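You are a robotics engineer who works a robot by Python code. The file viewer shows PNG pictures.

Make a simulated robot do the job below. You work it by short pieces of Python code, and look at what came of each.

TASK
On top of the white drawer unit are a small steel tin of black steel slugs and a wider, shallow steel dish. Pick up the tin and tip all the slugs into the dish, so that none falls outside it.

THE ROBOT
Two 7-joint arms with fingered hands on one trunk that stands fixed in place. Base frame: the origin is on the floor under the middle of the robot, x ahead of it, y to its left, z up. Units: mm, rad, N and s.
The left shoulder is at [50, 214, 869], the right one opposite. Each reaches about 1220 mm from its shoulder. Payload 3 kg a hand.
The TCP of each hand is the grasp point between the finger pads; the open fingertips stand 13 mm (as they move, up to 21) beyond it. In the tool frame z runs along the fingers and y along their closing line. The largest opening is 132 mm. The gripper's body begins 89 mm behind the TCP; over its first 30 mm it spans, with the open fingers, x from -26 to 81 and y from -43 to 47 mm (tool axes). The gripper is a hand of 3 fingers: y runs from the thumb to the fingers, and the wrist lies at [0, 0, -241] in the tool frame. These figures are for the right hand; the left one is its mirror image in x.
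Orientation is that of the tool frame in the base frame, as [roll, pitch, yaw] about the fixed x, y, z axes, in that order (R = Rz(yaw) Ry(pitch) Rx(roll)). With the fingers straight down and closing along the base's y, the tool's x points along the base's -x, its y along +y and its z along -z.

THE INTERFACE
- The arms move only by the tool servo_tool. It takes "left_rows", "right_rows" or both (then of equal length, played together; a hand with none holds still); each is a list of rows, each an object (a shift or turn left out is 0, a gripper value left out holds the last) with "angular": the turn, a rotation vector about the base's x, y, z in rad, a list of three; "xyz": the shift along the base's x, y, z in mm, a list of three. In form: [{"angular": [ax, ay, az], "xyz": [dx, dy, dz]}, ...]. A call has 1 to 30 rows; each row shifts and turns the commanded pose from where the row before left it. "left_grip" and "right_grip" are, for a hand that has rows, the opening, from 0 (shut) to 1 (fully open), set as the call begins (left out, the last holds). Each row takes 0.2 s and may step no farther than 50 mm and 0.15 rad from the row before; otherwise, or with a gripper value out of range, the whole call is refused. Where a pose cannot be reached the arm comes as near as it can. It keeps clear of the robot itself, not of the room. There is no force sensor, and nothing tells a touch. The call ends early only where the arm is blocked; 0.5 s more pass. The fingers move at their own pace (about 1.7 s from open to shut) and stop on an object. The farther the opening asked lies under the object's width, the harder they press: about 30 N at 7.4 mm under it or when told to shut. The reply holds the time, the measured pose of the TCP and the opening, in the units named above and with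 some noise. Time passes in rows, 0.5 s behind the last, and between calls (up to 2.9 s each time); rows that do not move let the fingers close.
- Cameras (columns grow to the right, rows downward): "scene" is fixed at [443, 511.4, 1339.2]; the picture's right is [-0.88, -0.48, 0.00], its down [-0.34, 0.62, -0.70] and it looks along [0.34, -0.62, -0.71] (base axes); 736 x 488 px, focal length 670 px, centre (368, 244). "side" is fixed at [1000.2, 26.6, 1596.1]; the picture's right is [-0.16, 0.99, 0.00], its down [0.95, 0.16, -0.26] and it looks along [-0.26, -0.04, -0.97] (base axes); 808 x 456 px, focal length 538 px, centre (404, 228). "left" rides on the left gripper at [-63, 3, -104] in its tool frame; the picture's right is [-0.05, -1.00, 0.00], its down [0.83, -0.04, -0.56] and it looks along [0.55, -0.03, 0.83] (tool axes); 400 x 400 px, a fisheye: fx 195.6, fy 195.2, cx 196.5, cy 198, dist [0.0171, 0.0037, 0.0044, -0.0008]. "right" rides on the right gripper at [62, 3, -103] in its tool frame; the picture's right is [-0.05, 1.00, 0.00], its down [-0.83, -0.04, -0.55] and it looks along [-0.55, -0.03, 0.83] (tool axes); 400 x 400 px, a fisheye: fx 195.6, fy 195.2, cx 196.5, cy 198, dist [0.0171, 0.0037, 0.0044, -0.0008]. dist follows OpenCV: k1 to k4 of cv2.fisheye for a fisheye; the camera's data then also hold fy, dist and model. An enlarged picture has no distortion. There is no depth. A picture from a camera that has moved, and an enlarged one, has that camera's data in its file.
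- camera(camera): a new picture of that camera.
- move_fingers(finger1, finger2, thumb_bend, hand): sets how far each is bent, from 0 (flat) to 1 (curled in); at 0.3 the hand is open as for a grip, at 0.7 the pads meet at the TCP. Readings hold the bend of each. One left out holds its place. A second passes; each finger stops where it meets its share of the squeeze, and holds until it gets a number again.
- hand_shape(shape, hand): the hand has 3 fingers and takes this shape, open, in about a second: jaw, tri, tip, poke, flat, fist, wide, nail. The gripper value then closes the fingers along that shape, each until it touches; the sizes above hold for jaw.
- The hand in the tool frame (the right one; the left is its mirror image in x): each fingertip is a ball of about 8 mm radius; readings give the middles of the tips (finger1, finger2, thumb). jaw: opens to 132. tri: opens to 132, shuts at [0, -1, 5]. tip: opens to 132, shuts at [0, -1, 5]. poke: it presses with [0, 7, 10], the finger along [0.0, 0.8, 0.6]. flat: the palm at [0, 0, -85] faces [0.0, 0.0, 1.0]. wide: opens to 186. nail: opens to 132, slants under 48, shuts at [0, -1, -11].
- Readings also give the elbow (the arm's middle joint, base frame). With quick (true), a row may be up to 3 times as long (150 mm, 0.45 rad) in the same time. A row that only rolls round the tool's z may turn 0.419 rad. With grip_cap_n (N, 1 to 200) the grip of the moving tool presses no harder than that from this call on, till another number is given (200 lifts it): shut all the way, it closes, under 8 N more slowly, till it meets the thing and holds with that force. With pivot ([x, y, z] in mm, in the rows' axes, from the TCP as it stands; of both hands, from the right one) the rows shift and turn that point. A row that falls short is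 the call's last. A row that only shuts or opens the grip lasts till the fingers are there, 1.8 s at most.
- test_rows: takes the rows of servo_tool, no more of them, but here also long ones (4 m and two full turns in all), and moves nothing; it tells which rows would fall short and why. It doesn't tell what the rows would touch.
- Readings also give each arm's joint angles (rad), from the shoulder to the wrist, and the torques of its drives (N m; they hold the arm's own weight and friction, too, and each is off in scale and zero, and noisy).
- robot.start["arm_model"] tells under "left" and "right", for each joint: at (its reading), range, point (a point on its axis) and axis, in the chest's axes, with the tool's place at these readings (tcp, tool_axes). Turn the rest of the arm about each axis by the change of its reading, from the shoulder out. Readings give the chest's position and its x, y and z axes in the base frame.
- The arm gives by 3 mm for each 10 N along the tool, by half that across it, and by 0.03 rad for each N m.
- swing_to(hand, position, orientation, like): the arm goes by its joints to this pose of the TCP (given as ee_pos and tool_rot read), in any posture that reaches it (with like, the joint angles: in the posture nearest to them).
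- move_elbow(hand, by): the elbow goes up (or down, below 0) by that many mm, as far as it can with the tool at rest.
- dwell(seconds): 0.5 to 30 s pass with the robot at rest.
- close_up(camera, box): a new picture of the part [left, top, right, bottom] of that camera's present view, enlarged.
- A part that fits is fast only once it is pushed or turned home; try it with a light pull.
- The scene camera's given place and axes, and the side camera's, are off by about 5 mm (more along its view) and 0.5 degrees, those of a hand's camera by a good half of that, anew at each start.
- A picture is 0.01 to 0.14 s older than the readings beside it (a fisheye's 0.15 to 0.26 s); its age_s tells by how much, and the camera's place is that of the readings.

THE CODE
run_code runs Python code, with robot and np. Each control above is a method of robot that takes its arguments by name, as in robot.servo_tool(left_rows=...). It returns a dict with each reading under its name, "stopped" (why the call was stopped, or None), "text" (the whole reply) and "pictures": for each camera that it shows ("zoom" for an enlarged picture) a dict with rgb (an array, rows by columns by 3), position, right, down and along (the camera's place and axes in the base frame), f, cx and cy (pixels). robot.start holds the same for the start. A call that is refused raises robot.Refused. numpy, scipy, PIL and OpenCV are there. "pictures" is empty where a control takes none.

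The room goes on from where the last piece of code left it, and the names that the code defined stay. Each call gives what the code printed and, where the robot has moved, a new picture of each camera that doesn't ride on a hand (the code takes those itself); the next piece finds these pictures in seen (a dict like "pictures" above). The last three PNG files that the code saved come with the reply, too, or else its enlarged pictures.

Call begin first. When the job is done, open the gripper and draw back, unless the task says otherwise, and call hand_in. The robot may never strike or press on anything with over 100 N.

Request:
begin()

```text
The code runs in /workdir/runs/start0.
t: 0.0
left_ee_pos: [761.5, 256.7, 893.4]
left_tool_rot: [-3.141, -0.001, 3.141]
left_width: 131.7
left_shape: jaw
left_bend: [0.3, 0.3, 0.3]
left_fingertips: [[-11.8, 73.2, 4.8], [11.0, 74.1, 5.2], [0.1, -75.0, 3.8]]
left_joint angles: [0.054, 0.325, 0.005, 0.185, -0.007, 0.476, 1.508]
left_joint torques: [0.81, -20.64, 0.62, -4.48, 0.13, -0.21, 0.16]
left_elbow: [526.4, 243.0, 1264.6]
right_ee_pos: [736.8, -275.9, 958.5]
right_tool_rot: [3.141, 0.002, -3.141]
right_width: 132.0
right_shape: jaw
right_bend: [0.3, 0.3, 0.3]
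right_fingertips: [[12.8, 73.8, 4.8], [-12.0, 74.2, 4.3], [0.1, -75.3, 4.5]]
right_joint angles: [-0.072, 0.286, 0.112, 0.183, -0.145, 0.513, -1.665]
right_joint torques: [-1.12, -20.33, -1.56, -3.42, 0.12, -0.26, 0.23]
right_elbow: [493.3, -253.3, 1307.6]
chest position: [-0.1, 1.0, 953.7]
chest axes: [[1.0, 0.0, 0.0], [0.0, 1.0, 0.0], [0.0, 0.0, 1.0]]
at 0 s; pictures: scene, side
```

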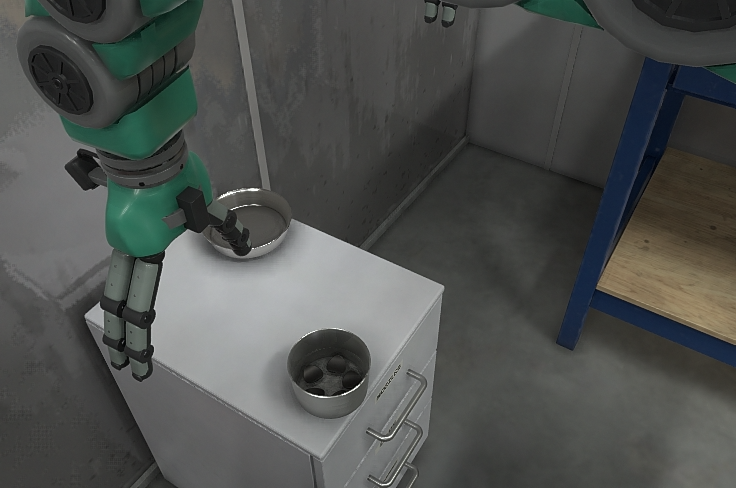

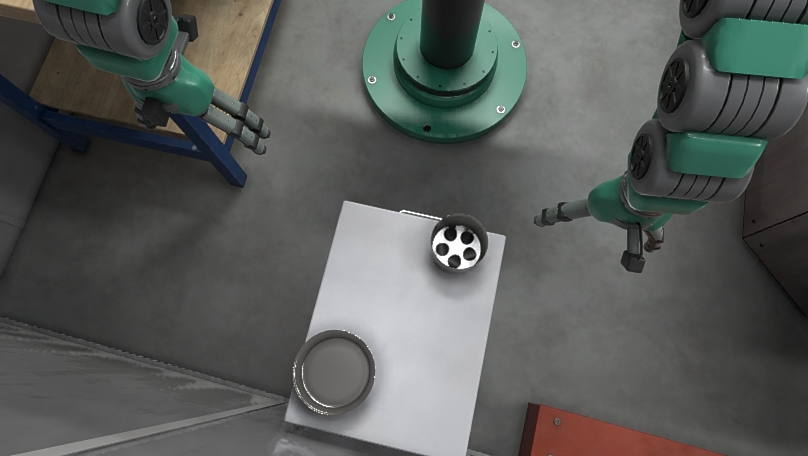

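```python
import numpy as np, json
from PIL import Image
print({k:v for k,v in robot.start.items() if k not in('pictures','text')})
for k,p in robot.start['pictures'].items(): print(k,{a:b for a,b in p.items() if a!='rgb'})
Z={}
def zoom(cam,box,name):
    r=robot.close_up(camera=cam,box=box)
    p=r['pictures']['zoom']; Z[name]=p
    Image.fromarray(p['rgb']).save(name+'.png'); print(name,p['rgb'].shape,{a:b for a,b in p.items() if a!='rgb'})
    return p
zoom('side',[405,195,515,290],'s_tin')
zoom('side',[275,315,395,430],'s_dish')
zoom('scene',[265,310,395,435],'c_tin')
```

```text
{'stopped': None, 't': 0.0, 'left_ee_pos': [761.5, 256.7, 893.4], 'left_tool_rot': [-3.141, -0.001, 3.141], 'left_width': 131.7, 'left_shape': 'jaw', 'left_bend': [0.3, 0.3, 0.3], 'left_fingertips': [[-11.8, 73.2, 4.8], [11.0, 74.1, 5.2], [0.1, -75.0, 3.8]], 'left_joint angles': [0.054, 0.325, 0.005, 0.185, -0.007, 0.476, 1.508], 'left_joint torques': [0.81, -20.64, 0.62, -4.48, 0.13, -0.21, 0.16], 'left_elbow': [526.4, 243.0, 1264.6], 'right_ee_pos': [736.8, -275.9, 958.5], 'right_tool_rot': [3.141, 0.002, -3.141], 'right_width': 132.0, 'right_shape': 'jaw', 'right_bend': [0.3, 0.3, 0.3], 'right_fingertips': [[12.8, 73.8, 4.8], [-12.0, 74.2, 4.3], [0.1, -75.3, 4.5]], 'right_joint angles': [-0.072, 0.286, 0.112, 0.183, -0.145, 0.513, -1.665], 'right_joint torques': [-1.12, -20.33, -1.56, -3.42, 0.12, -0.26, 0.23], 'right_elbow': [493.3, -253.3, 1307.6], 'chest position': [-0.1, 1.0, 953.7], 'chest axes': [[1.0, 0.0, 0.0], [0.0, 1.0, 0.0], [0.0, 0.0, 1.0]], 'arm_model': {'left': {'at': [0.05341, 0.32446, 0.00593, 0.18413, -0.00663, 0.47717, 1.50866], 'range': [[-2.46091, 2.46091], [-0.41888, 0.64577], [-0.62832, 0.62832], [-0.29671, 0.64577], [-2.86234, 2.86234], [-0.68068, 0.68068], [-3.00197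, 3.00197]], 'point': [[50.0, 213.8, -85.0], [119.9, 217.5, 132.2], [244.9, 224.6, 217.4], [525.8, 243.0, 310.9], [600.7, 247.6, 300.4], [761.8, 257.7, 180.1], [761.8, 257.7, 120.1]], 'axis': [[0.0, 0.0, 1.0], [-0.1601, 2.9957, 0.0], [-1.1231, -0.06, 1.6538], [-0.2523, 3.9919, -0.0265], [-0.9884, -0.0615, 0.1392], [-0.1864, 2.9942, -0.0001], [0.0003, 0.0001, 1.0]], 'slides': [False, False, False, False, False, False, False], 'tcp': [761.7, 257.7, -61.2], 'tool_axes': [[-1.0, 0.0, 0.0003], [0.0, 1.0, -0.0001], [-0.0003, -0.0001, -1.0]]}, 'right': {'at': [-0.07173, 0.28658, 0.1117, 0.18326, -0.14521, 0.51243, -1.66452], 'range': [[-2.46091, 2.46091], [-0.41888, 0.64577], [-0.62832, 0.62832], [-0.29671, 0.64577], [-2.86234, 2.86234], [-0.68068, 0.68068], [-3.00197, 3.00197]], 'point': [[50.0, -213.7, -85.0], [112.3, -209.3, 136.3], [227.1, -209.5, 234.9], [494.4, -253.6, 355.7], [569.8, -260.7, 353.2], [736.4, -276.4, 245.6], [736.4, -276.4, 185.6]], 'axis': [[0.0, 0.0, -1.0], [-0.2152, 2.9923, 0.0], [1.3023, 0.0937, -1.515], [0.3894, 3.9388, 0.5783], [0.9951, -0.0934, -0.0338], [0.2804, 2.9869, 0.0], [-0.0003, 0.0, -1.0]], 'slides': [False, False, False, False, False, False, False], 'tcp': [736.3, -276.4, 4.2], 'tool_axes': [[-1.0, 0.0, 0.0003], [0.0, 1.0, 0.0], [-0.0003, 0.0, -1.0]]}}}
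scene {'position': array([ 443. ,  511.4, 1339.2]), 'right': array([-0.8759, -0.4826,  0.    ]), 'down': array([-0.3427,  0.622 , -0.7041]), 'along': array([ 0.3398, -0.6167, -0.7101]), 'f': 670.4, 'cx': 368.0, 'cy': 244.0, 'age_s': 0.062}
right {'position': array([ 675. , -271.8, 1059.8]), 'right': array([ 4.970e-02,  9.988e-01, -4.000e-04]), 'down': array([ 0.8304, -0.0411,  0.5556]), 'along': array([ 0.5549, -0.028 , -0.8314]), 'f': 195.6, 'cx': 196.5, 'cy': 198.0, 'fy': 195.2, 'dist': array([ 0.0171,  0.0037,  0.0044, -0.0008]), 'model': 'fisheye', 'age_s': 0.227}
left {'position': array([825.3, 260.6, 995.2]), 'right': array([ 5.270e-02, -9.987e-01, -2.000e-04]), 'down': array([-0.8302, -0.044 ,  0.5558]), 'along': array([-0.5551, -0.0292, -0.8313]), 'f': 195.6, 'cx': 196.5, 'cy': 198.0, 'fy': 195.2, 'dist': array([ 0.0171,  0.0037,  0.0044, -0.0008]), 'model': 'fisheye', 'age_s': 0.229}
side {'position': array([1000.2,   26.6, 1596.1]), 'right': array([-0.1639,  0.9865,  0.    ]), 'down': array([ 0.9523,  0.1583, -0.2609]), 'along': array([-0.2573, -0.0428, -0.9654]), 'f': 537.8, 'cx': 404.0, 'cy': 228.0, 'age_s': 0.071}
s_tin (456, 808, 3) {'position': array([1000.2,   26.6, 1596.1]), 'right': array([-0.1639,  0.9865,  0.    ]), 'down': array([ 0.9523,  0.1583, -0.2609]), 'along': array([-0.2573, -0.0428, -0.9654]), 'f': 2581.4, 'cx': 135.2, 'cy': 158.4, 'age_s': 0.071}
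s_dish (456, 808, 3) {'position': array([1000.2,   26.6, 1596.1]), 'right': array([-0.1639,  0.9865,  0.    ]), 'down': array([ 0.9523,  0.1583, -0.2609]), 'along': array([-0.2573, -0.0428, -0.9654]), 'f': 2132.5, 'cx': 677.6, 'cy': -345.0, 'age_s': 0.071}
c_tin (488, 736, 3) {'position': array([ 443. ,  511.4, 1339.2]), 'right': array([-0.8759, -0.4826,  0.    ]), 'down': array([-0.3427,  0.622 , -0.7041]), 'along': array([ 0.3398, -0.6167, -0.7101]), 'f': 2617.2, 'cx': 516.4, 'cy': -257.7, 'age_s': 0.062}
at 0 s; pictures: s_tin.png, s_dish.png, c_tin.png
```

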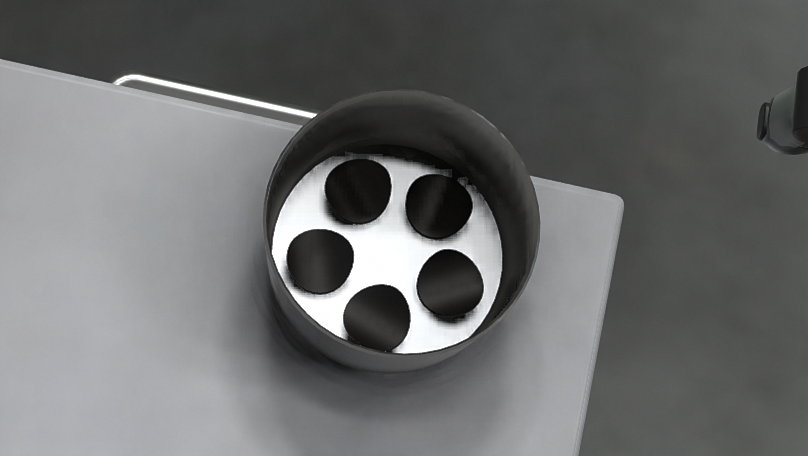

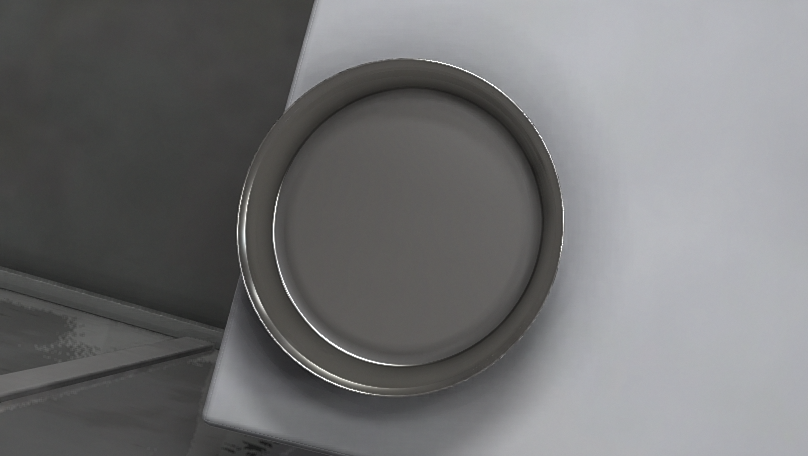

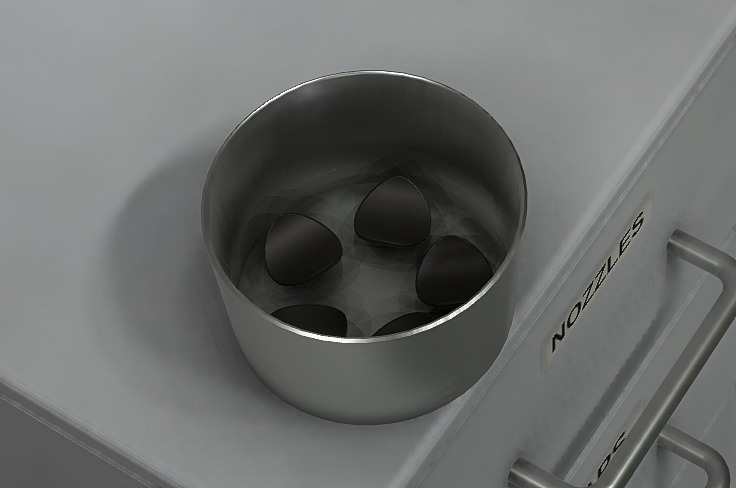

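```python
zoom('scene',[190,170,310,275],'c_dish')
im=np.hstack([robot.start['pictures'][k]['rgb'] for k in('left','right')]); Image.fromarray(im).resize((1600,800),Image.LANCZOS).save('hands.png')
a=robot.start['pictures']
Image.fromarray(a['scene']['rgb']).resize((1472,976),Image.LANCZOS).save('scene2.png')
```

```text
c_dish (488, 736, 3) {'position': array([ 443. ,  511.4, 1339.2]), 'right': array([-0.8759, -0.4826,  0.    ]), 'down': array([-0.3427,  0.622 , -0.7041]), 'along': array([ 0.3398, -0.6167, -0.7101]), 'f': 3115.7, 'cx': 916.4, 'cy': 343.9, 'age_s': 0.062}
at 0 s; pictures: c_dish.png, hands.png, scene2.png
```

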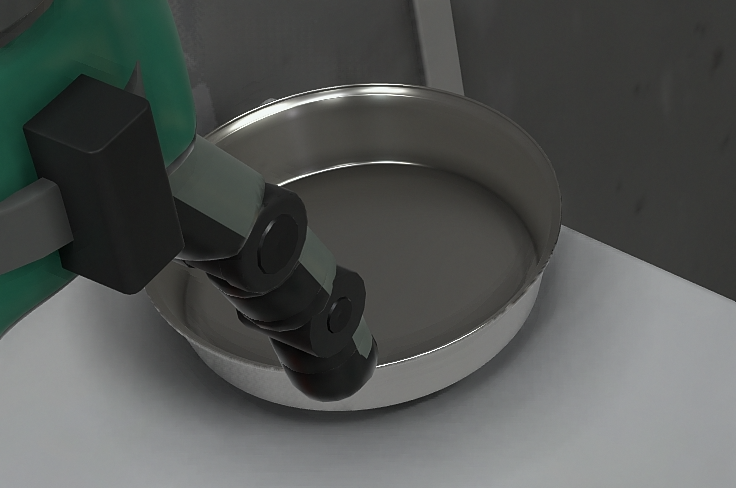

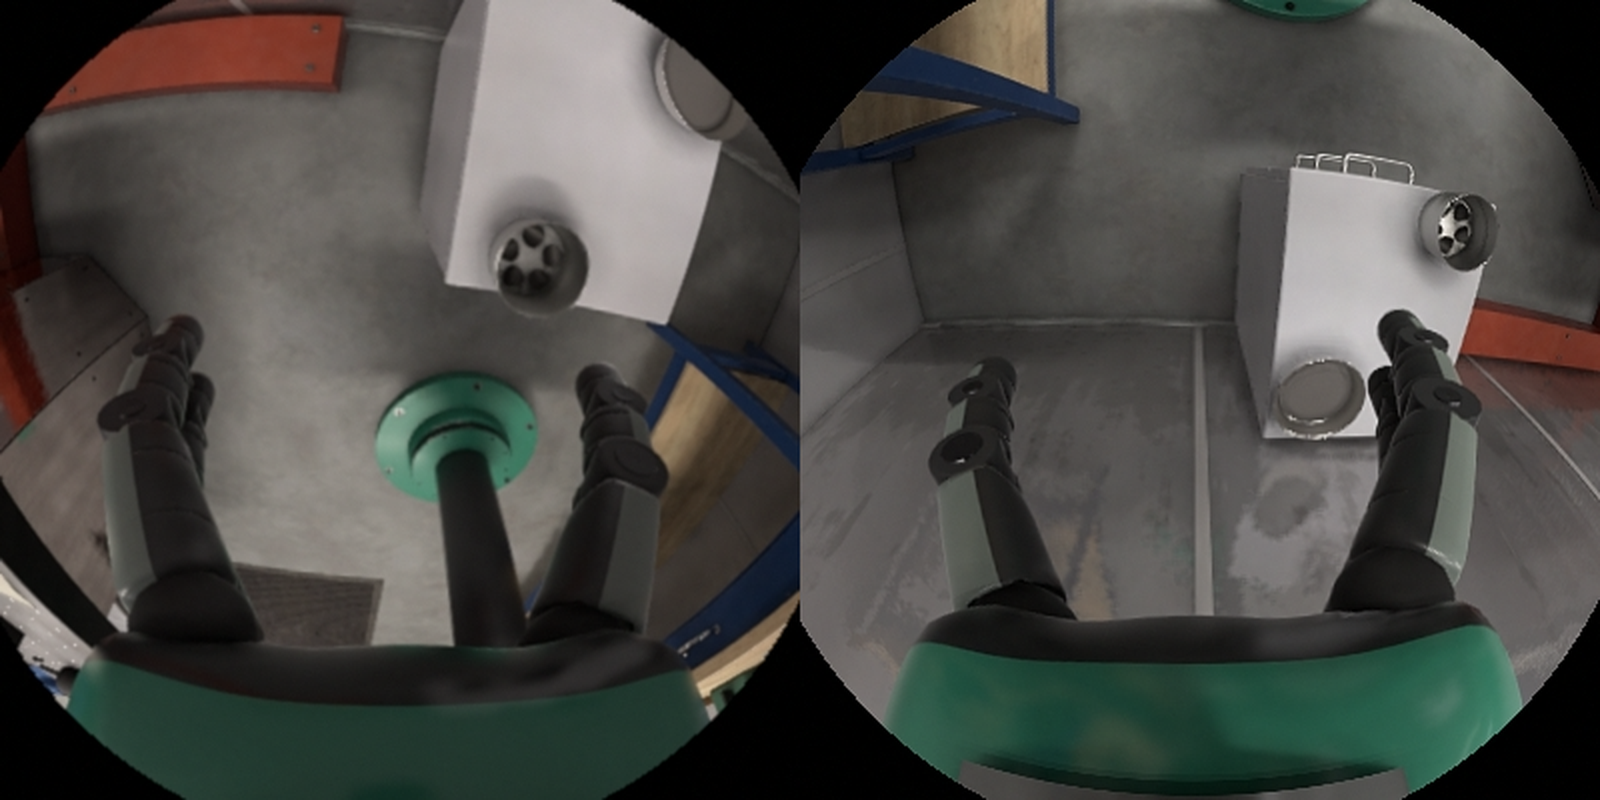

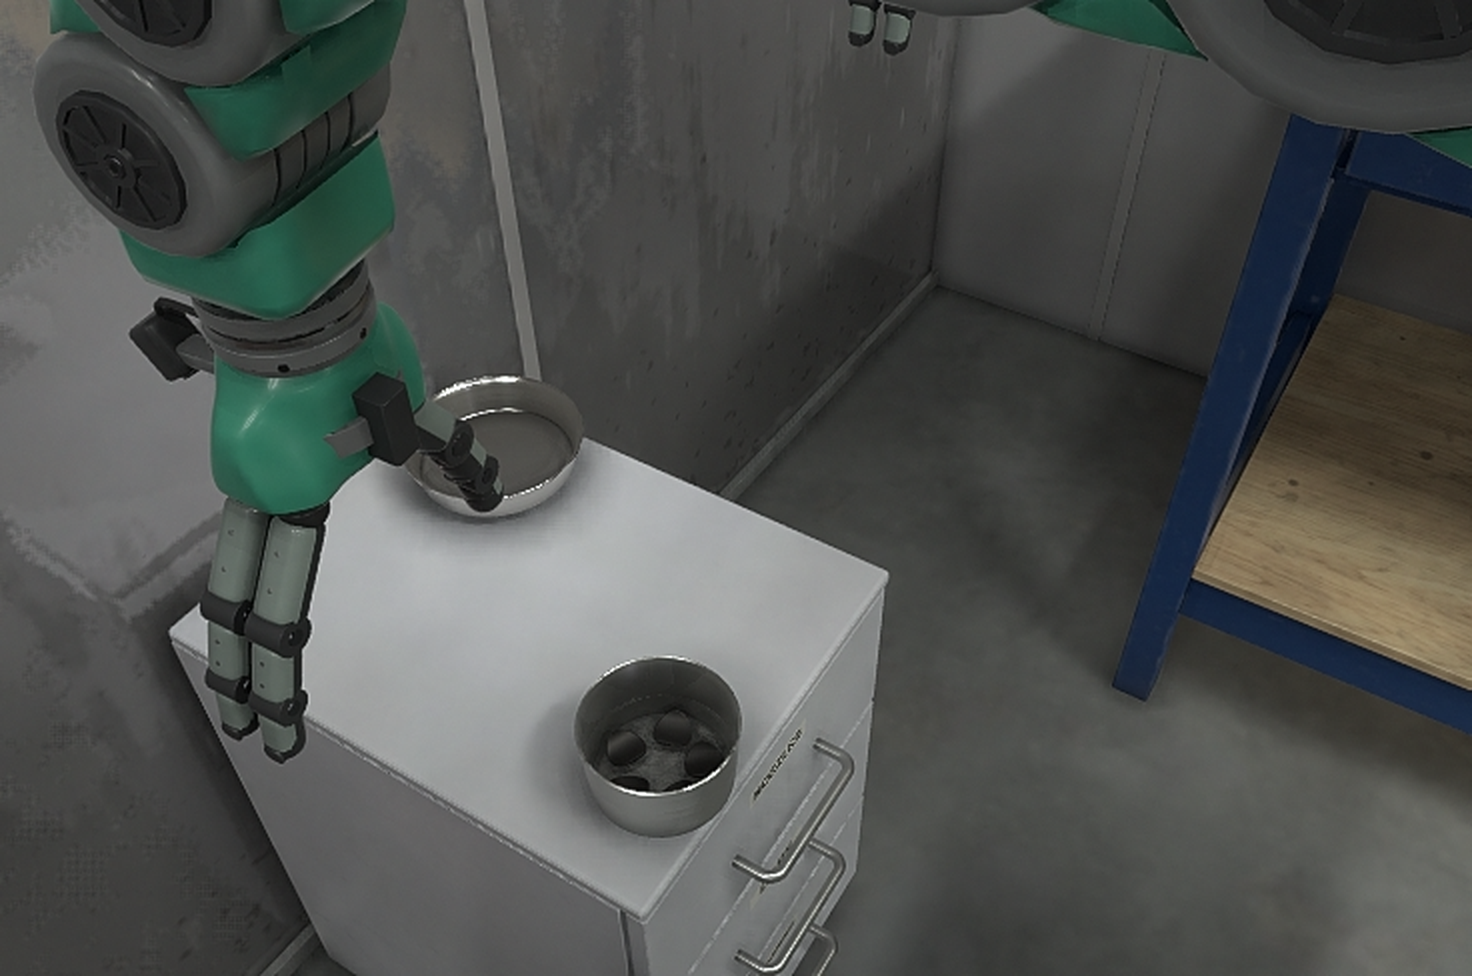

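```python
import cv2
from scipy.optimize import least_squares
from scipy.spatial.transform import Rotation as Rot
def ray(p,u,v):
    if p.get('model')=='fisheye':
        K=np.array([[p['f'],0,p['cx']],[0,p['fy'],p['cy']],[0,0,1.]])
        x,y=cv2.fisheye.undistortPoints(np.array([[[u,v]]],float),K,np.array(p['dist']))[0,0]
    else: x=(u-p['cx'])/p['f']; y=(v-p['cy'])/p['f']
    d=x*p['right']+y*p['down']+p['along']; return np.array(p['position']),d/np.linalg.norm(d)
def proj(p,X):
    X=np.atleast_2d(X)-p['position']; c=np.c_[X@p['right'],X@p['down'],X@p['along']]
    if p.get('model')=='fisheye':
        r=np.hypot(c[:,0],c[:,1]); th=np.arctan2(r,c[:,2]); k=p['dist']
        td=th*(1+k[0]*th**2+k[1]*th**4+k[2]*th**6+k[3]*th**8)
        return np.c_[p['f']*td*c[:,0]/r+p['cx'],p['fy']*td*c[:,1]/r+p['cy']]
    return np.c_[p['f']*c[:,0]/c[:,2]+p['cx'],p['f']*c[:,1]/c[:,2]+p['cy']]
def tri(*rs):
    A=0;b=0
    for o,d in rs: M=np.eye(3)-np.outer(d,d);A=A+M;b=b+M@o
    X=np.linalg.solve(A,b); return X.round(1),[round(float(np.linalg.norm(np.cross(X-o,d))),1) for o,d in rs]
def onz(p,u,v,z):
    o,d=ray(p,u,v); return o+d*(z-o[2])/d[2]
S=robot.start['pictures']
print('FR',tri(ray(S['side'],345,201),ray(S['scene'],444,287),ray(S['right'],(1291-800)/2,168/2),ray(S['left'],669/2,323/2)))
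print('FL',tri(ray(S['side'],506,235),ray(S['scene'],321,459),ray(S['left'],447/2,284/2)))
print('FR2',tri(ray(S['side'],345,201),ray(S['scene'],444,287)),tri(ray(S['side'],506,235),ray(S['scene'],321,459)))
print('BR',tri(ray(S['side'],285,421),ray(S['right'],(1264-800)/2,436/2)))
def fitcircle(obs,x0):
    def f(x):
        r=[]
        for p,pts in obs:
            for u,v in pts: X=onz(p,u,v,x[2]); r.append(np.hypot(X[0]-x[0],X[1]-x[1])-x[3])
        return r
    s=least_squares(f,x0); return s.x.round(1),np.abs(s.fun).max().round(1)
tin_s=[(264,220),(402,90),(540,225),(400,353),(300,128),(500,131),(505,310),(303,316)]
tin_c=[(202,215),(370,70),(527,200),(350,342),(250,117),(480,108),(482,293),(250,305)]
print('tin rim',fitcircle([(Z['s_tin'],tin_s),(Z['c_tin'],tin_c)],[750,100,750,45]))
dish_s=[(237,232),(408,58),(564,220),(394,396),(286,111),(520,107),(515,345),(283,350)]
dish_c=[(380,84),(562,205),(500,113),(230,122),(400,366),(500,317),(200,343)]
print('dish rim',fitcircle([(Z['s_dish'],dish_s),(Z['c_dish'],dish_c)],[1000,-100,750,70]))
dish_s2=[(273,232),(410,88),(543,222),(400,366)]
dish_c2=[(385,162),(300,177),(480,182),(538,255)]
print('dish bottom',fitcircle([(Z['s_dish'],dish_s2),(Z['c_dish'],dish_c2)],[1000,-100,750,70]))
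```

```text
FR (array([ 677.2, -150. ,  544.1]), [5.6, 5.2, 3.2, 4.0])
FL (array([692.8, 186.3, 539.8]), [6.3, 2.5, 5.4])
FR2 (array([ 677.5, -153.2,  539.1]), [4.9, 4.9]) (array([695.5, 184.5, 535. ]), [3.4, 3.4])
BR (array([1118.6, -173.3,  535.9]), [5.1, 5.1])
tin rim (array([739.3,  87.9, 599.2,  54.8]), np.float64(4.1))
dish rim (array([1015.9, -101.9,  579.3,   75.9]), np.float64(3.8))
dish bottom (array([1004.5,  -99.2,  644.5,   61. ]), np.float64(46.1))
at 0 s; pictures: none, as the robot has not moved
```

```python
print('wall',onz(S['scene'],469,143,0),onz(S['scene'],366,250,0),onz(S['side'],0,318,0),onz(S['side'],280,397,0))
print('bench leg',onz(S['scene'],566,346,0),onz(S['side'],240,186,0))
for n in('left','right'):
    print(n,proj(S['scene'],S[n]['position']),proj(S['side'],S[n]['position']))
print(tri(ray(S['scene'],85,168),ray(S['side'],633,260)))
zoom('scene',[10,80,280,400],'c_hand')
zoom('side',[520,100,780,290],'s_hand')
zoom('side',[20,0,290,170],'s_hand2')
```

```text
wall [ 1018.28000736 -1224.87126973     0.        ] [1077.35380313 -628.32587162    0.        ] [ 1040.04318226 -1171.39264855     0.        ] [1121.72110208 -309.43518763    0.        ]
bench leg [ 490.46573132 -577.68440637    0.        ] [ 524.43936751 -574.65266527    0.        ]
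left [[ 96.94825133 187.2070307 ]] [[630.89637567 251.83416858]]
right [[522.11217175 -82.21745017]] [[192.91180019  37.98575101]]
(array([ 837.4,  257.7, 1007.7]), [1.0, 1.0])
c_hand (488, 736, 3) {'position': array([ 443. ,  511.4, 1339.2]), 'right': array([-0.8759, -0.4826,  0.    ]), 'down': array([-0.3427,  0.622 , -0.7041]), 'along': array([ 0.3398, -0.6167, -0.7101]), 'f': 1022.3, 'cx': 561.2, 'cy': 250.1, 'age_s': 0.062}
s_hand (456, 808, 3) {'position': array([1000.2,   26.6, 1596.1]), 'right': array([-0.1639,  0.9865,  0.    ]), 'down': array([ 0.9523,  0.1583, -0.2609]), 'along': array([-0.2573, -0.0428, -0.9654]), 'f': 1290.7, 'cx': -161.6, 'cy': 307.2, 'age_s': 0.071}
s_hand2 (456, 808, 3) {'position': array([1000.2,   26.6, 1596.1]), 'right': array([-0.1639,  0.9865,  0.    ]), 'down': array([ 0.9523,  0.1583, -0.2609]), 'along': array([-0.2573, -0.0428, -0.9654]), 'f': 1442.6, 'cx': 1071.9, 'cy': 611.6, 'age_s': 0.071}
at 0 s; pictures: c_hand.png, s_hand.png, s_hand2.png
```

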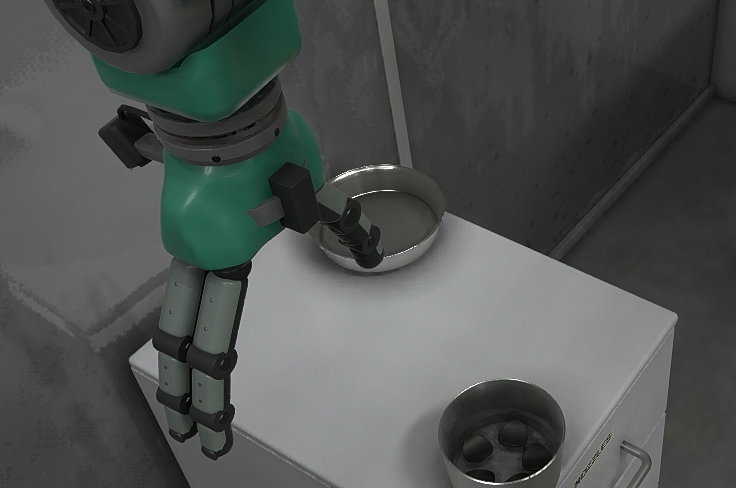

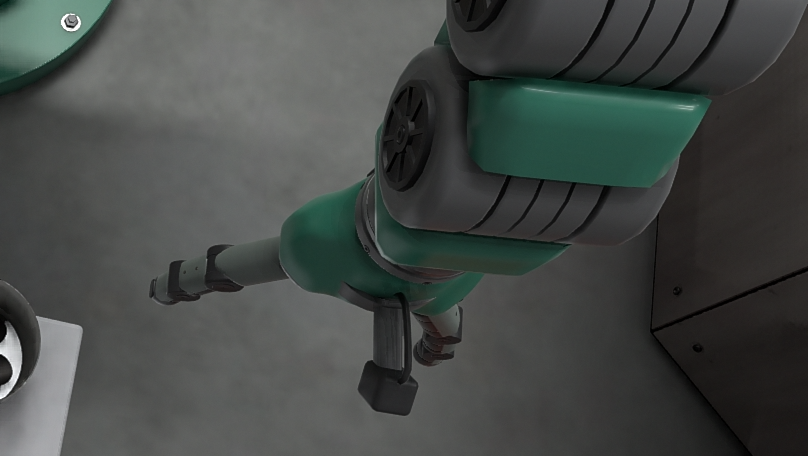

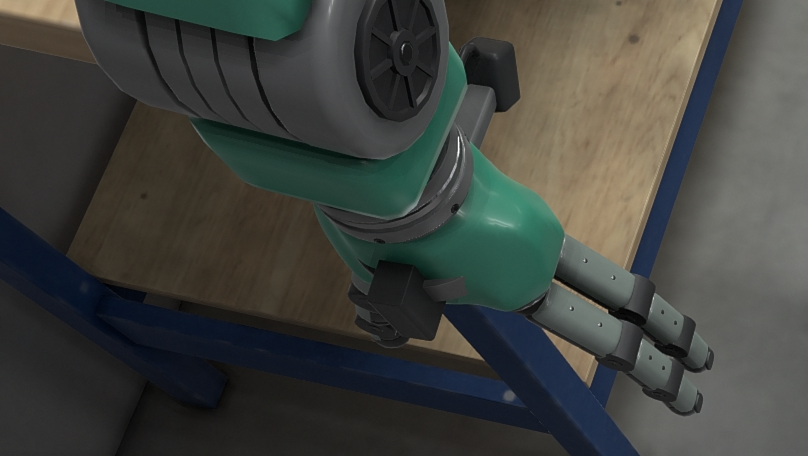

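```python
AM=robot.start['arm_model']; CH=np.array([0,0,954.5])
def fk(h,q,pts=False):
    m=AM[h]; R=np.eye(3); t=np.zeros(3); P=[]
    for i in range(7):
        p=np.array(m['point'][i]); P.append(R@p+t+CH)
        Ri=Rot.from_rotvec(np.array(m['axis'][i])*(q[i]-m['at'][i])).as_matrix()
        t=t+R@(p-Ri@p); R=R@Ri
    X=R@np.array(m['tcp'])+t+CH; Rt=R@np.array(m['tool_axes']).T
    return (X,Rt,np.array(P)) if pts else (X,Rt)
def ik(h,X,R,q0=None):
    m=AM[h]; rg=np.array(m['range']); q0=np.array(m['at'] if q0 is None else q0); q0=np.clip(q0,rg[:,0]+1e-3,rg[:,1]-1e-3)
    def f(q):
        x,r=fk(h,q); return np.r_[x-X,300*Rot.from_matrix(r@R.T).as_rotvec(),0.5*(q-q0),2*q[2]]
    s=least_squares(f,q0,bounds=(rg[:,0],rg[:,1])); return s.x,np.linalg.norm(s.fun[:6])
def Rz(a): return Rot.from_euler('z',a,degrees=True).as_matrix()
def Ry(a): return Rot.from_euler('y',a,degrees=True).as_matrix()
def Rgrasp(yaw,beta):  # left hand, camera on top
    return Rz(yaw)@Ry(90+beta)
print(Rgrasp(0,20).round(2))
TIN=np.array([739.,88,538]); DISH=np.array([1016.,-102,538]); RT=54.5; HT=62
for yaw in(-40,-20,0,20):
  for b in(10,20,30):
    q,e=ik('left',TIN+[0,0,35],Rgrasp(yaw,b)); print(yaw,b,q.round(2),round(e,1),fk('left',q,True)[2][[3,5]].round(0).tolist())
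def pourpose(lip,pdir,theta,phi,beta,gh=35):
    # tin frame: x = pour direction, z = axis, origin at bottom centre; hand's approach is phi to the left of x
    Rt=Rz(pdir)@Ry(theta); o=lip-Rt@np.array([RT,0,HT])
    return o+Rt@np.array([0,0,gh]),Rt@Rgrasp(phi,beta)
for phi in(35,50,65):
  for pdir in(-130,-110,-90,-70):
    q=None;out=[]
    for th in(0,45,90,110,130,145):
        lip=DISH+[0,0,40+max(0,90-th)*0.8]-15*Rz(pdir)[:,0]
        X,R=pourpose(lip,pdir,th,phi,20); q,e=ik('left',X,R,q); out.append(round(e))
    print(phi,pdir,out,q.round(2),R[:,2].round(2),fk('left',q,True)[2][5].round(0))
```

```text
[[-0.34  0.    0.94]
 [ 0.    1.    0.  ]
 [-0.94  0.   -0.34]]
-40 10 [-0.01  0.63 -0.04  0.2  -0.72 -0.34  1.84] 0.0 [[510.0, 187.0, 875.0], [557.0, 241.0, 615.0]]
-40 20 [-0.02  0.59 -0.04  0.24 -0.72 -0.3   1.83] 0.0 [[529.0, 178.0, 918.0], [565.0, 234.0, 656.0]]
-40 30 [-0.04  0.56 -0.05  0.27 -0.74 -0.24  1.86] 0.0 [[541.0, 165.0, 955.0], [579.0, 222.0, 694.0]]
-20 10 [-0.1   0.62 -0.03  0.23 -0.22 -0.35  1.63] 0.0 [[511.0, 153.0, 885.0], [516.0, 169.0, 615.0]]
-20 20 [-0.1   0.59 -0.03  0.26 -0.22 -0.3   1.64] 0.0 [[529.0, 147.0, 925.0], [526.0, 166.0, 656.0]]
-20 30 [-0.11  0.56 -0.03  0.28 -0.23 -0.23  1.65] 0.0 [[541.0, 140.0, 963.0], [543.0, 159.0, 694.0]]
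0 10 [-0.2   0.62 -0.01  0.23  0.26 -0.35  1.47] 0.0 [[504.0, 115.0, 884.0], [501.0, 88.0, 615.0]]
0 20 [-0.2   0.59 -0.01  0.26  0.27 -0.3   1.48] 0.0 [[523.0, 112.0, 924.0], [512.0, 88.0, 656.0]]
0 30 [-0.2   0.56 -0.    0.28  0.28 -0.24  1.46] 0.0 [[536.0, 114.0, 963.0], [530.0, 88.0, 694.0]]
20 10 [-0.28  0.63 -0.    0.2   0.75 -0.35  1.26] 0.0 [[490.0, 84.0, 873.0], [516.0, 7.0, 615.0]]
20 20 [-0.29  0.59  0.01  0.24  0.76 -0.3   1.29] 0.0 [[512.0, 83.0, 916.0], [526.0, 10.0, 656.0]]
20 30 [-0.28  0.56  0.02  0.27  0.79 -0.25  1.26] 0.0 [[528.0, 89.0, 953.0], [543.0, 17.0, 694.0]]
35 -130 [262, 191, 131, 121, 130, 142] [-0.45  0.62 -0.08  0.09 -2.    0.26  1.1 ] [ 0.94  0.29 -0.16] [672. -87. 749.]
35 -110 [197, 144, 132, 145, 168, 189] [-0.5   0.62 -0.09  0.05 -1.58  0.33  0.78] [ 0.79  0.59 -0.16] [ 665. -123.  772.]
35 -90 [135, 104, 146, 178, 215, 243] [-0.53  0.61 -0.08  0.03 -1.38  0.4   0.71] [ 0.54  0.83 -0.16] [ 665. -145.  794.]
35 -70 [82, 80, 170, 218, 266, 300] [-0.54  0.6   0.09  0.07  1.8  -0.33 -2.31] [ 0.22  0.96 -0.16] [ 670. -156.  817.]
50 -130 [226, 165, 114, 107, 113, 125] [-0.42  0.64 -0.05  0.13 -2.47  0.26  1.58] [ 1.    0.07 -0.07] [678. -58. 728.]
50 -110 [164, 118, 114, 128, 149, 166] [-0.47  0.63 -0.08  0.09 -1.96  0.3   1.19] [ 0.91  0.4  -0.07] [664. -99. 746.]
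50 -90 [109, 85, 133, 161, 193, 216] [-0.51  0.62  0.09  0.04  1.48 -0.24 -2.23] [ 0.72  0.69 -0.07] [ 659. -130.  768.]
50 -70 [66, 76, 160, 201, 243, 271] [-0.54  0.61 -0.09  0.03 -1.43  0.42  0.86] [ 0.44  0.9  -0.07] [ 661. -149.  791.]
65 -130 [193, 145, 109, 105, 112, 123] [-0.37  0.64  0.04 -0.03  0.43 -0.06 -1.41] [ 0.99 -0.15  0.05] [682. -24. 710.]
65 -110 [138, 102, 111, 121, 136, 151] [-0.44  0.64 -0.06  0.12 -2.36  0.3   1.59] [0.98 0.2  0.05] [666. -72. 722.]
65 -90 [91, 82, 129, 152, 177, 195] [-0.49  0.63 -0.08  0.09 -1.95  0.34  1.27] [0.85 0.52 0.05] [ 656. -108.  741.]
65 -70 [72, 90, 161, 194, 226, 247] [-0.52  0.62 -0.09  0.06 -1.67  0.39  1.06] [0.62 0.78 0.05] [ 653. -135.  763.]
at 0 s; pictures: none, as the robot has not moved
```

```python
last=robot.start
def cur(h,r=None):
    r=r or last
    return np.array(r[h+'_ee_pos']),Rot.from_euler('xyz',r[h+'_tool_rot']).as_matrix()
def rowsto(X0,R0,poses):
    rows=[]
    for X,R in poses:
        rows.append({'xyz':[float(v) for v in X-X0],'angular':[float(v) for v in Rot.from_matrix(R@R0.T).as_rotvec()]}); X0,R0=X,R
    return rows
def test(h,poses):
    X0,R0=cur(h); r=robot.test_rows(**{h+'_rows':rowsto(X0,R0,poses)}); return r
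r=test('left',[(np.array([800,50,750.]),Rgrasp(-18,25)),(np.array([1016,-102,650.]),Rgrasp(-18,25))]); print(r)
r=test('right',[(np.array([800,-130,750.]),Rgrasp(7,25)),(np.array([1016,-102,650.]),Rgrasp(7,25))]); print(r['text'])
r=test('right',[(np.array([800,-130,750.]),Rgrasp(7,25)),(np.array([1200,-80,650.]),Rgrasp(7,25))]); print(r['text'])
```

```text
{'stopped': None, 'text': 'every row is in reach\nleft fingertips at the last pose, as now bent (base frame): [[1048.0, -34.0, 658.0], [1039.0, -30.0, 636.0], [997.0, -174.0, 647.0]]', 'every row is in reach': '', 'left fingertips at the last pose, as now bent (base frame)': [[1048.0, -34.0, 658.0], [1039.0, -30.0, 636.0], [997.0, -174.0, 647.0]], 'pictures': {}}
every row is in reach
right fingertips at the last pose, as now bent (base frame): [[1006.0, -29.0, 636.0], [1016.0, -28.0, 658.0], [1028.0, -176.0, 648.0]]
right hand would fall short: row 2 (row 2: joint 2 at its end (1 is at the shoulder); short by 120.0 mm and 0.0 rad; no clear posture reaches the last pose from here)
right fingertips at the last pose, as now bent (base frame): [[1190.0, -7.0, 636.0], [1200.0, -6.0, 658.0], [1212.0, -154.0, 648.0]]
at 0 s; pictures: scene, side
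```

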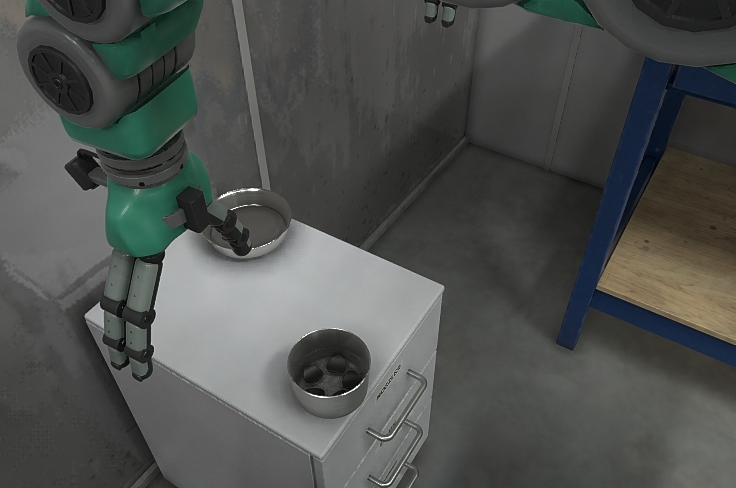

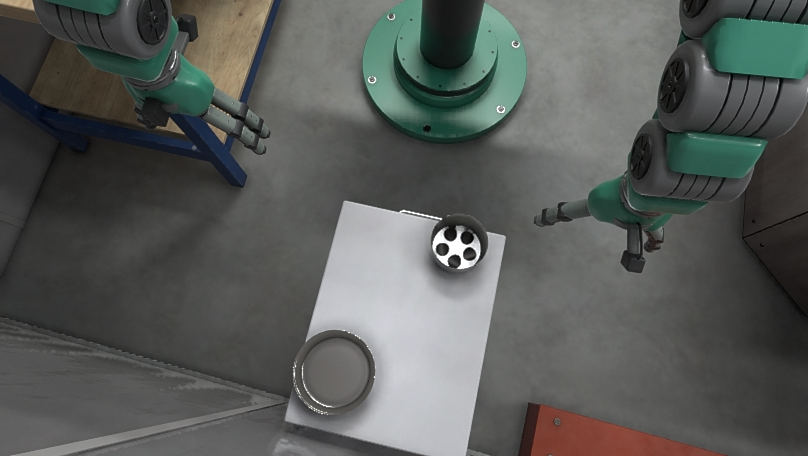

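```python
def Rg(h,yaw,beta,flip=False):
    R=Rgrasp(yaw,beta)
    return R@Rz(180) if (h=='right')!=flip else R
def pourpose(h,lip,pdir,theta,phi,beta,gh=35,flip=False):
    Rt=Rz(pdir)@Ry(theta); o=lip-Rt@np.array([RT,0,HT])
    return o+Rt@np.array([0,0,gh]),Rt@Rg(h,phi,beta,flip)
def hyaw(R): return np.degrees(np.arctan2(R[1,2],R[0,2]))
def path(h,phi,beta,want,ths,flip=False):
    out=[]
    for th in ths:
        X,R=pourpose(h,np.zeros(3),0,th,phi,beta,flip=flip); pdir=want-hyaw(R)
        lip=DISH+[0,0,40+max(0,90-th)*0.8]-15*Rz(pdir)[:,0]
        out.append(pourpose(h,lip,pdir,th,phi,beta,flip=flip))
    return out
for h,want,sg,flip in(('left',-18,1,False),('right',7,-1,False),('right',7,1,False),('right',7,-1,True)):
  for phi in(40,55,70):
    ps=path(h,sg*phi,20,want,(0,45,90,110,130,145),flip)
    pre=[(TIN+[0,0,35],Rg(h,20 if h=='right' else -10,20,flip))]
    if h=='right' and not flip: pre=[(np.array([750,-200,850.]),Rgrasp(0,50)@Rz(90))]+pre
    t=test(h,pre+ps)['text'].split('\n')[0]
    print(h,flip,sg*phi,ps[4][0].round(0),ps[4][1][:,2].round(2),t)
```

```text
left False 40 [1017. -102.  637.] [ 0.9  -0.29 -0.33] left hand would fall short: row 4, 5, 6, 7 (row 4: joint 2 at its end (1 is at the shoulder); short by 59.0 mm and 1.222 rad; no clear posture reaches the last pose from here; it does with the tool turned by [0.07, 0.227, -0.105] rad about the base axes)
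left False 55 [1017. -102.  637.] [ 0.93 -0.3  -0.19] left hand would fall short: row 4, 5, 6, 7 (row 4: joint 2 at its end (1 is at the shoulder); short by 35.0 mm and 0.768 rad; no clear posture reaches the last pose from here; it does with the tool turned by [0.07, 0.227, -0.122] rad about the base axes)
left False 70 [1016. -102.  637.] [ 0.95 -0.31 -0.03] left hand would fall short: row 4, 5, 6, 7 (row 4: joint 2 at its end (1 is at the shoulder); short by 25.0 mm and 0.576 rad; no clear posture reaches the last pose from here; it does with the tool turned by [0.157, 0.489, 0.105] rad about the base axes)
right False -40 [1017. -102.  637.] [ 0.94  0.11 -0.33] right hand would fall short: row 4, 5 (row 4: the arm can't take that pose from this posture; short by 9.0 mm and 0.227 rad; another posture of the arm reaches the last pose)
right False -55 [1016. -102.  637.] [ 0.97  0.12 -0.19] every row is in reach
right False -70 [1016. -103.  637.] [ 0.99  0.12 -0.03] right hand would fall short: row 8 (row 8: joint 2 at its end (1 is at the shoulder); short by 10.0 mm and 0.157 rad; no clear posture reaches the last pose from here; it does with the tool turned by [0.0, 0.14, -0.227] rad about the base axes)
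right False 40 [1016. -102.  637.] [ 0.94  0.11 -0.33] right hand would fall short: row 5, 6, 8 (row 5: joint 2, 7 at its end (1 is at the shoulder); short by 20.0 mm and 0.401 rad; another posture of the arm reaches the last pose)
right False 55 [1016. -101.  637.] [ 0.97  0.12 -0.19] right hand would fall short: row 7, 8 (row 7: joint 2, 7 at its end (1 is at the shoulder); short by 15.0 mm and 0.244 rad; another posture of the arm reaches the last pose)
right False 70 [1016. -101.  637.] [ 0.99  0.12 -0.03] right hand would fall short: row 6, 7, 8 (row 6: joint 2, 7 at its end (1 is at the shoulder); short by 6.0 mm and 0.122 rad; no clear posture reaches the last pose from here; it does with the tool turned by [-0.017, 0.227, -0.14] rad about the base axes)
right True -40 [1017. -102.  637.] [ 0.94  0.11 -0.33] right hand would fall short: row 4, 5, 7 (row 4: joint 2, 7 at its end (1 is at the shoulder); short by 21.0 mm and 0.401 rad; another posture of the arm reaches the last pose)
right True -55 [1016. -102.  637.] [ 0.97  0.12 -0.19] right hand would fall short: row 7 (row 7: joint 2, 5 at its end (1 is at the shoulder); short by 15.0 mm and 0.279 rad; another posture of the arm reaches the last pose)
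right True -70 [1016. -103.  637.] [ 0.99  0.12 -0.03] right hand would fall short: row 5, 6, 7 (row 5: joint 2, 7 at its end (1 is at the shoulder); short by 6.0 mm and 0.105 rad; no clear posture reaches the last pose from here; it does with the tool turned by [0.0, 0.14, -0.227] rad about the base axes)
at 0 s; pictures: scene, side
```

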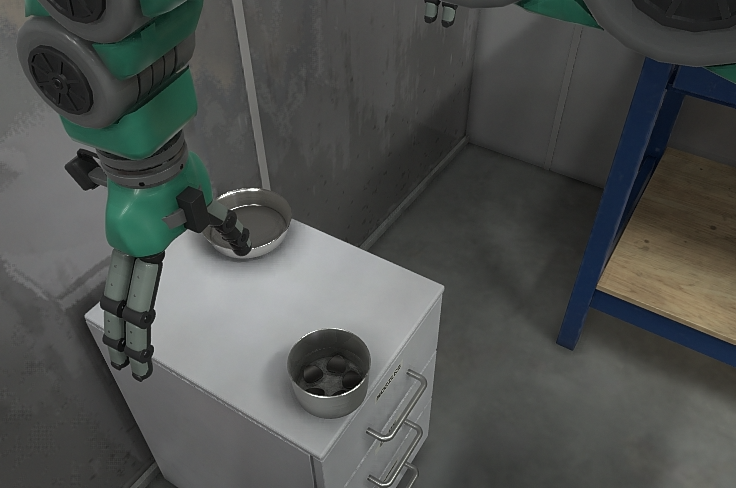

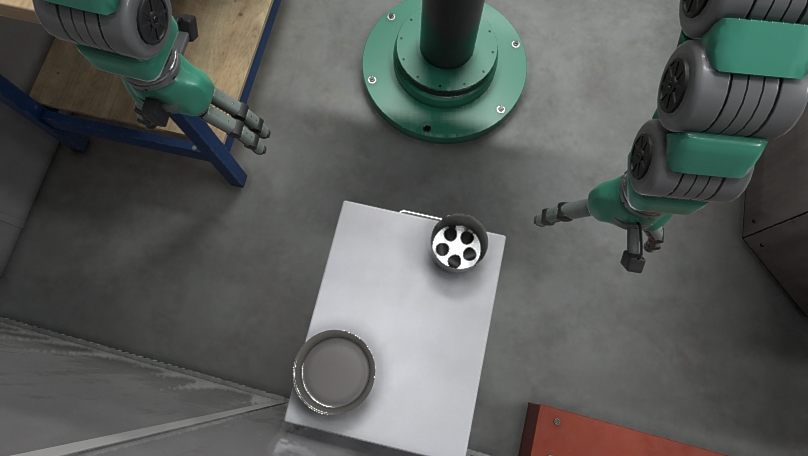

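```python
CMD={h:cur(h) for h in('left','right')}
LOG=[]
def log(r):
    global last
    last=r
    for h in('left','right'):
        if h+'_joint angles' in r: LOG.append((h,np.array(r[h+'_joint angles']),*cur(h,r),np.array(r[h+'_elbow'])))
def show(h,r=None):
    r=r or last; X,R=cur(h,r)
    print(h,'t',r['t'],'pos',X,'err',(X-CMD[h][0]).round(1),Rot.from_matrix(R@CMD[h][1].T).as_rotvec().round(3),'w',r[h+'_width'],'q',r[h+'_joint angles'],'stopped',r['stopped'])
def interp(X0,R0,X,R,v,w,ease=True):
    rv=Rot.from_matrix(R@R0.T).as_rotvec(); k=1.5 if ease else 1
    n=max(1,int(np.ceil(k*max(np.linalg.norm(X-X0)/v,np.linalg.norm(rv)/w))))
    s=np.arange(1,n+1)/n
    if ease: s=3*s**2-2*s**3
    return [(X0+(X-X0)*a,Rot.from_rotvec(rv*a).as_matrix()@R0) for a in s]
def play(h,poses,chunk=30,verbose=True,**kw):
    for i in range(0,len(poses),chunk):
        ps=poses[i:i+chunk]
        r=robot.servo_tool(**{h+'_rows':rowsto(*CMD[h],ps)},**kw); log(r); CMD[h]=ps[-1]
        if r['stopped'] or np.linalg.norm(cur(h)[0]-CMD[h][0])>8:
            show(h); print(r['text']); CMD[h]=cur(h); raise RuntimeError('short')
    if verbose: show(h)
    return r
def go(h,X,R=None,v=45,w=0.14,**kw):
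    R=CMD[h][1] if R is None else R
    return play(h,interp(*CMD[h],np.array(X,float),R,v,w),**kw)
def cam(c,name=None,scale=2):
    p=robot.camera(camera=c)['pictures'][c]
    if name: Z[name]=p; im=Image.fromarray(p['rgb']); im.resize((im.width*scale,im.height*scale),Image.LANCZOS).save(name+'.png')
    return p
log(robot.start)
X0,R0=CMD['right']
go('right',[750,-230,920],Rz(-90)@R0,chunk=9)
go('right',[780,-170,860],Rg('right',0,80),chunk=9)
go('right',[860,-110,780],Rg('right',5,40),chunk=5)
cam('right','r1')
```

```text
right t 4.2 pos [ 748.9 -230.9  919.6] err [-1.1 -0.9 -0.4] [0.001 0.002 0.002] w 132.0 q [-0.131, 0.305, 0.108, 0.187, -0.133, 0.489, -0.03] stopped None
right t 8.7 pos [ 779.6 -171.2  859.5] err [-0.4 -1.2 -0.5] [-0.002 -0.     0.001] w 132.0 q [-0.131, 0.298, 0.054, 0.26, -0.089, 0.342, 1.651] stopped None
right t 10.9 pos [ 857.8 -110.1  778.7] err [-2.2 -0.1 -1.3] [-0.001  0.003 -0.002] w 132.0 q [0.035, 0.314, -0.211, 0.408, 0.037, -0.106, 1.868] stopped None
at 11 s; pictures: scene, side, r1.png
```

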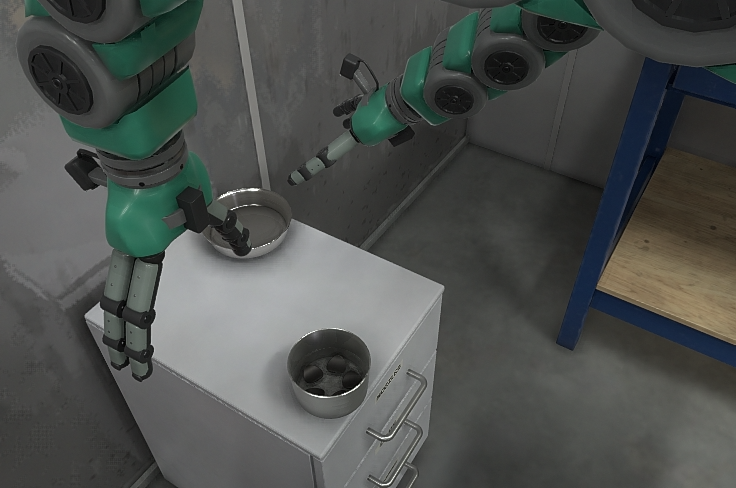

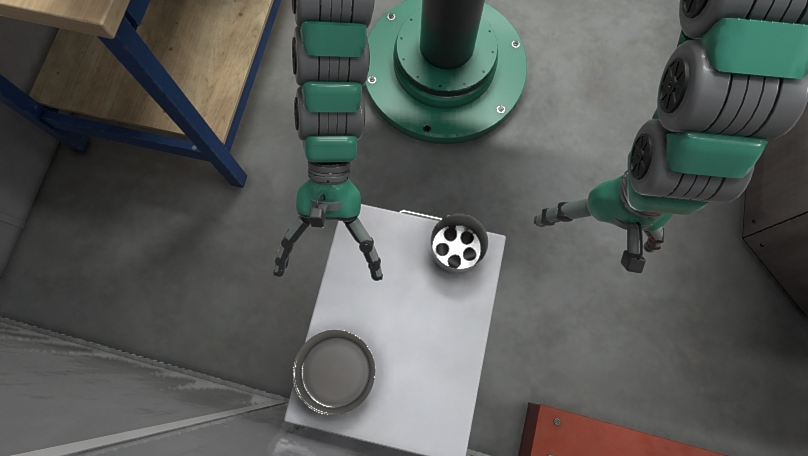

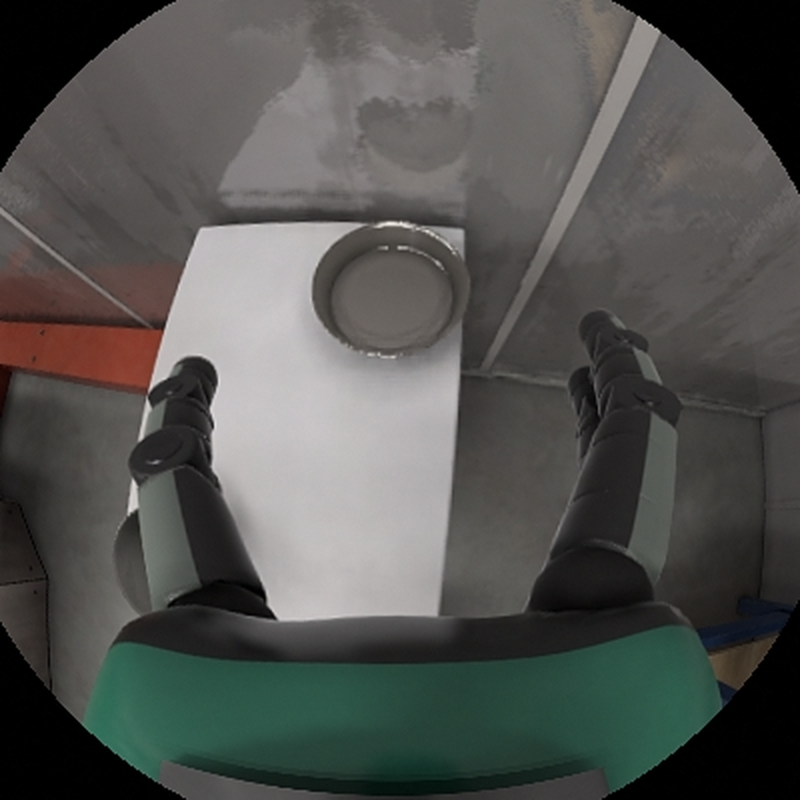

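```python
def zoomat(c,X,half,name):
    p=robot.camera(camera=c)['pictures'][c]; u,v=proj(p,X)[0]
    box=[int(u-half),int(v-half),int(u+half),int(v+half)]
    r=robot.close_up(camera=c,box=box); p=r['pictures']['zoom']; Z[name]=p
    im=Image.fromarray(p['rgb']); 
    if im.width<500: im=im.resize((im.width*2,im.height*2),Image.LANCZOS)
    im.save(name+'.png'); print(name,p['rgb'].shape,{a:b for a,b in p.items() if a!='rgb'}); return p
zoomat('right',DISH+[0,0,25],55,'d1')
go('right',[1000,-90,730],Rg('right',5,35),chunk=5)
zoomat('right',DISH+[0,0,25],75,'d2')
zoomat('side',np.array([960,-90,750]),60,'f1')
```

```text
d1 (400, 400, 3) {'position': array([ 821.1, -116.4,  891.5]), 'right': array([ 0.0539, -0.9978, -0.0403]), 'down': array([-0.9599, -0.0406, -0.2773]), 'along': array([ 0.2749,  0.0537, -0.96  ]), 'f': 625.5, 'cx': 182.5, 'cy': 383.2, 'age_s': 0.208}
right t 12.5 pos [998.9 -89.9 728.2] err [-1.1  0.1 -1.8] [ 0.002 -0.002  0.001] w 132.0 q [-0.12, 0.461, -0.019, 0.225, 0.49, -0.037, 1.131] stopped None
d2 (400, 400, 3) {'position': array([952. , -97.2, 837.4]), 'right': array([ 0.0576, -0.9973, -0.0454]), 'down': array([-0.9317, -0.0375, -0.3612]), 'along': array([ 0.3586,  0.0632, -0.9314]), 'f': 448.4, 'cx': 157.1, 'cy': 121.4, 'age_s': 0.223}
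f1 (456, 808, 3) {'position': array([1000.2,   26.6, 1596.1]), 'right': array([-0.1639,  0.9865,  0.    ]), 'down': array([ 0.9523,  0.1583, -0.2609]), 'along': array([-0.2573, -0.0428, -0.9654]), 'f': 2043.6, 'cx': 673.8, 'cy': -171.0, 'age_s': 0.034}
at 13 s; pictures: scene, side, d1.png, d2.png, f1.png
```

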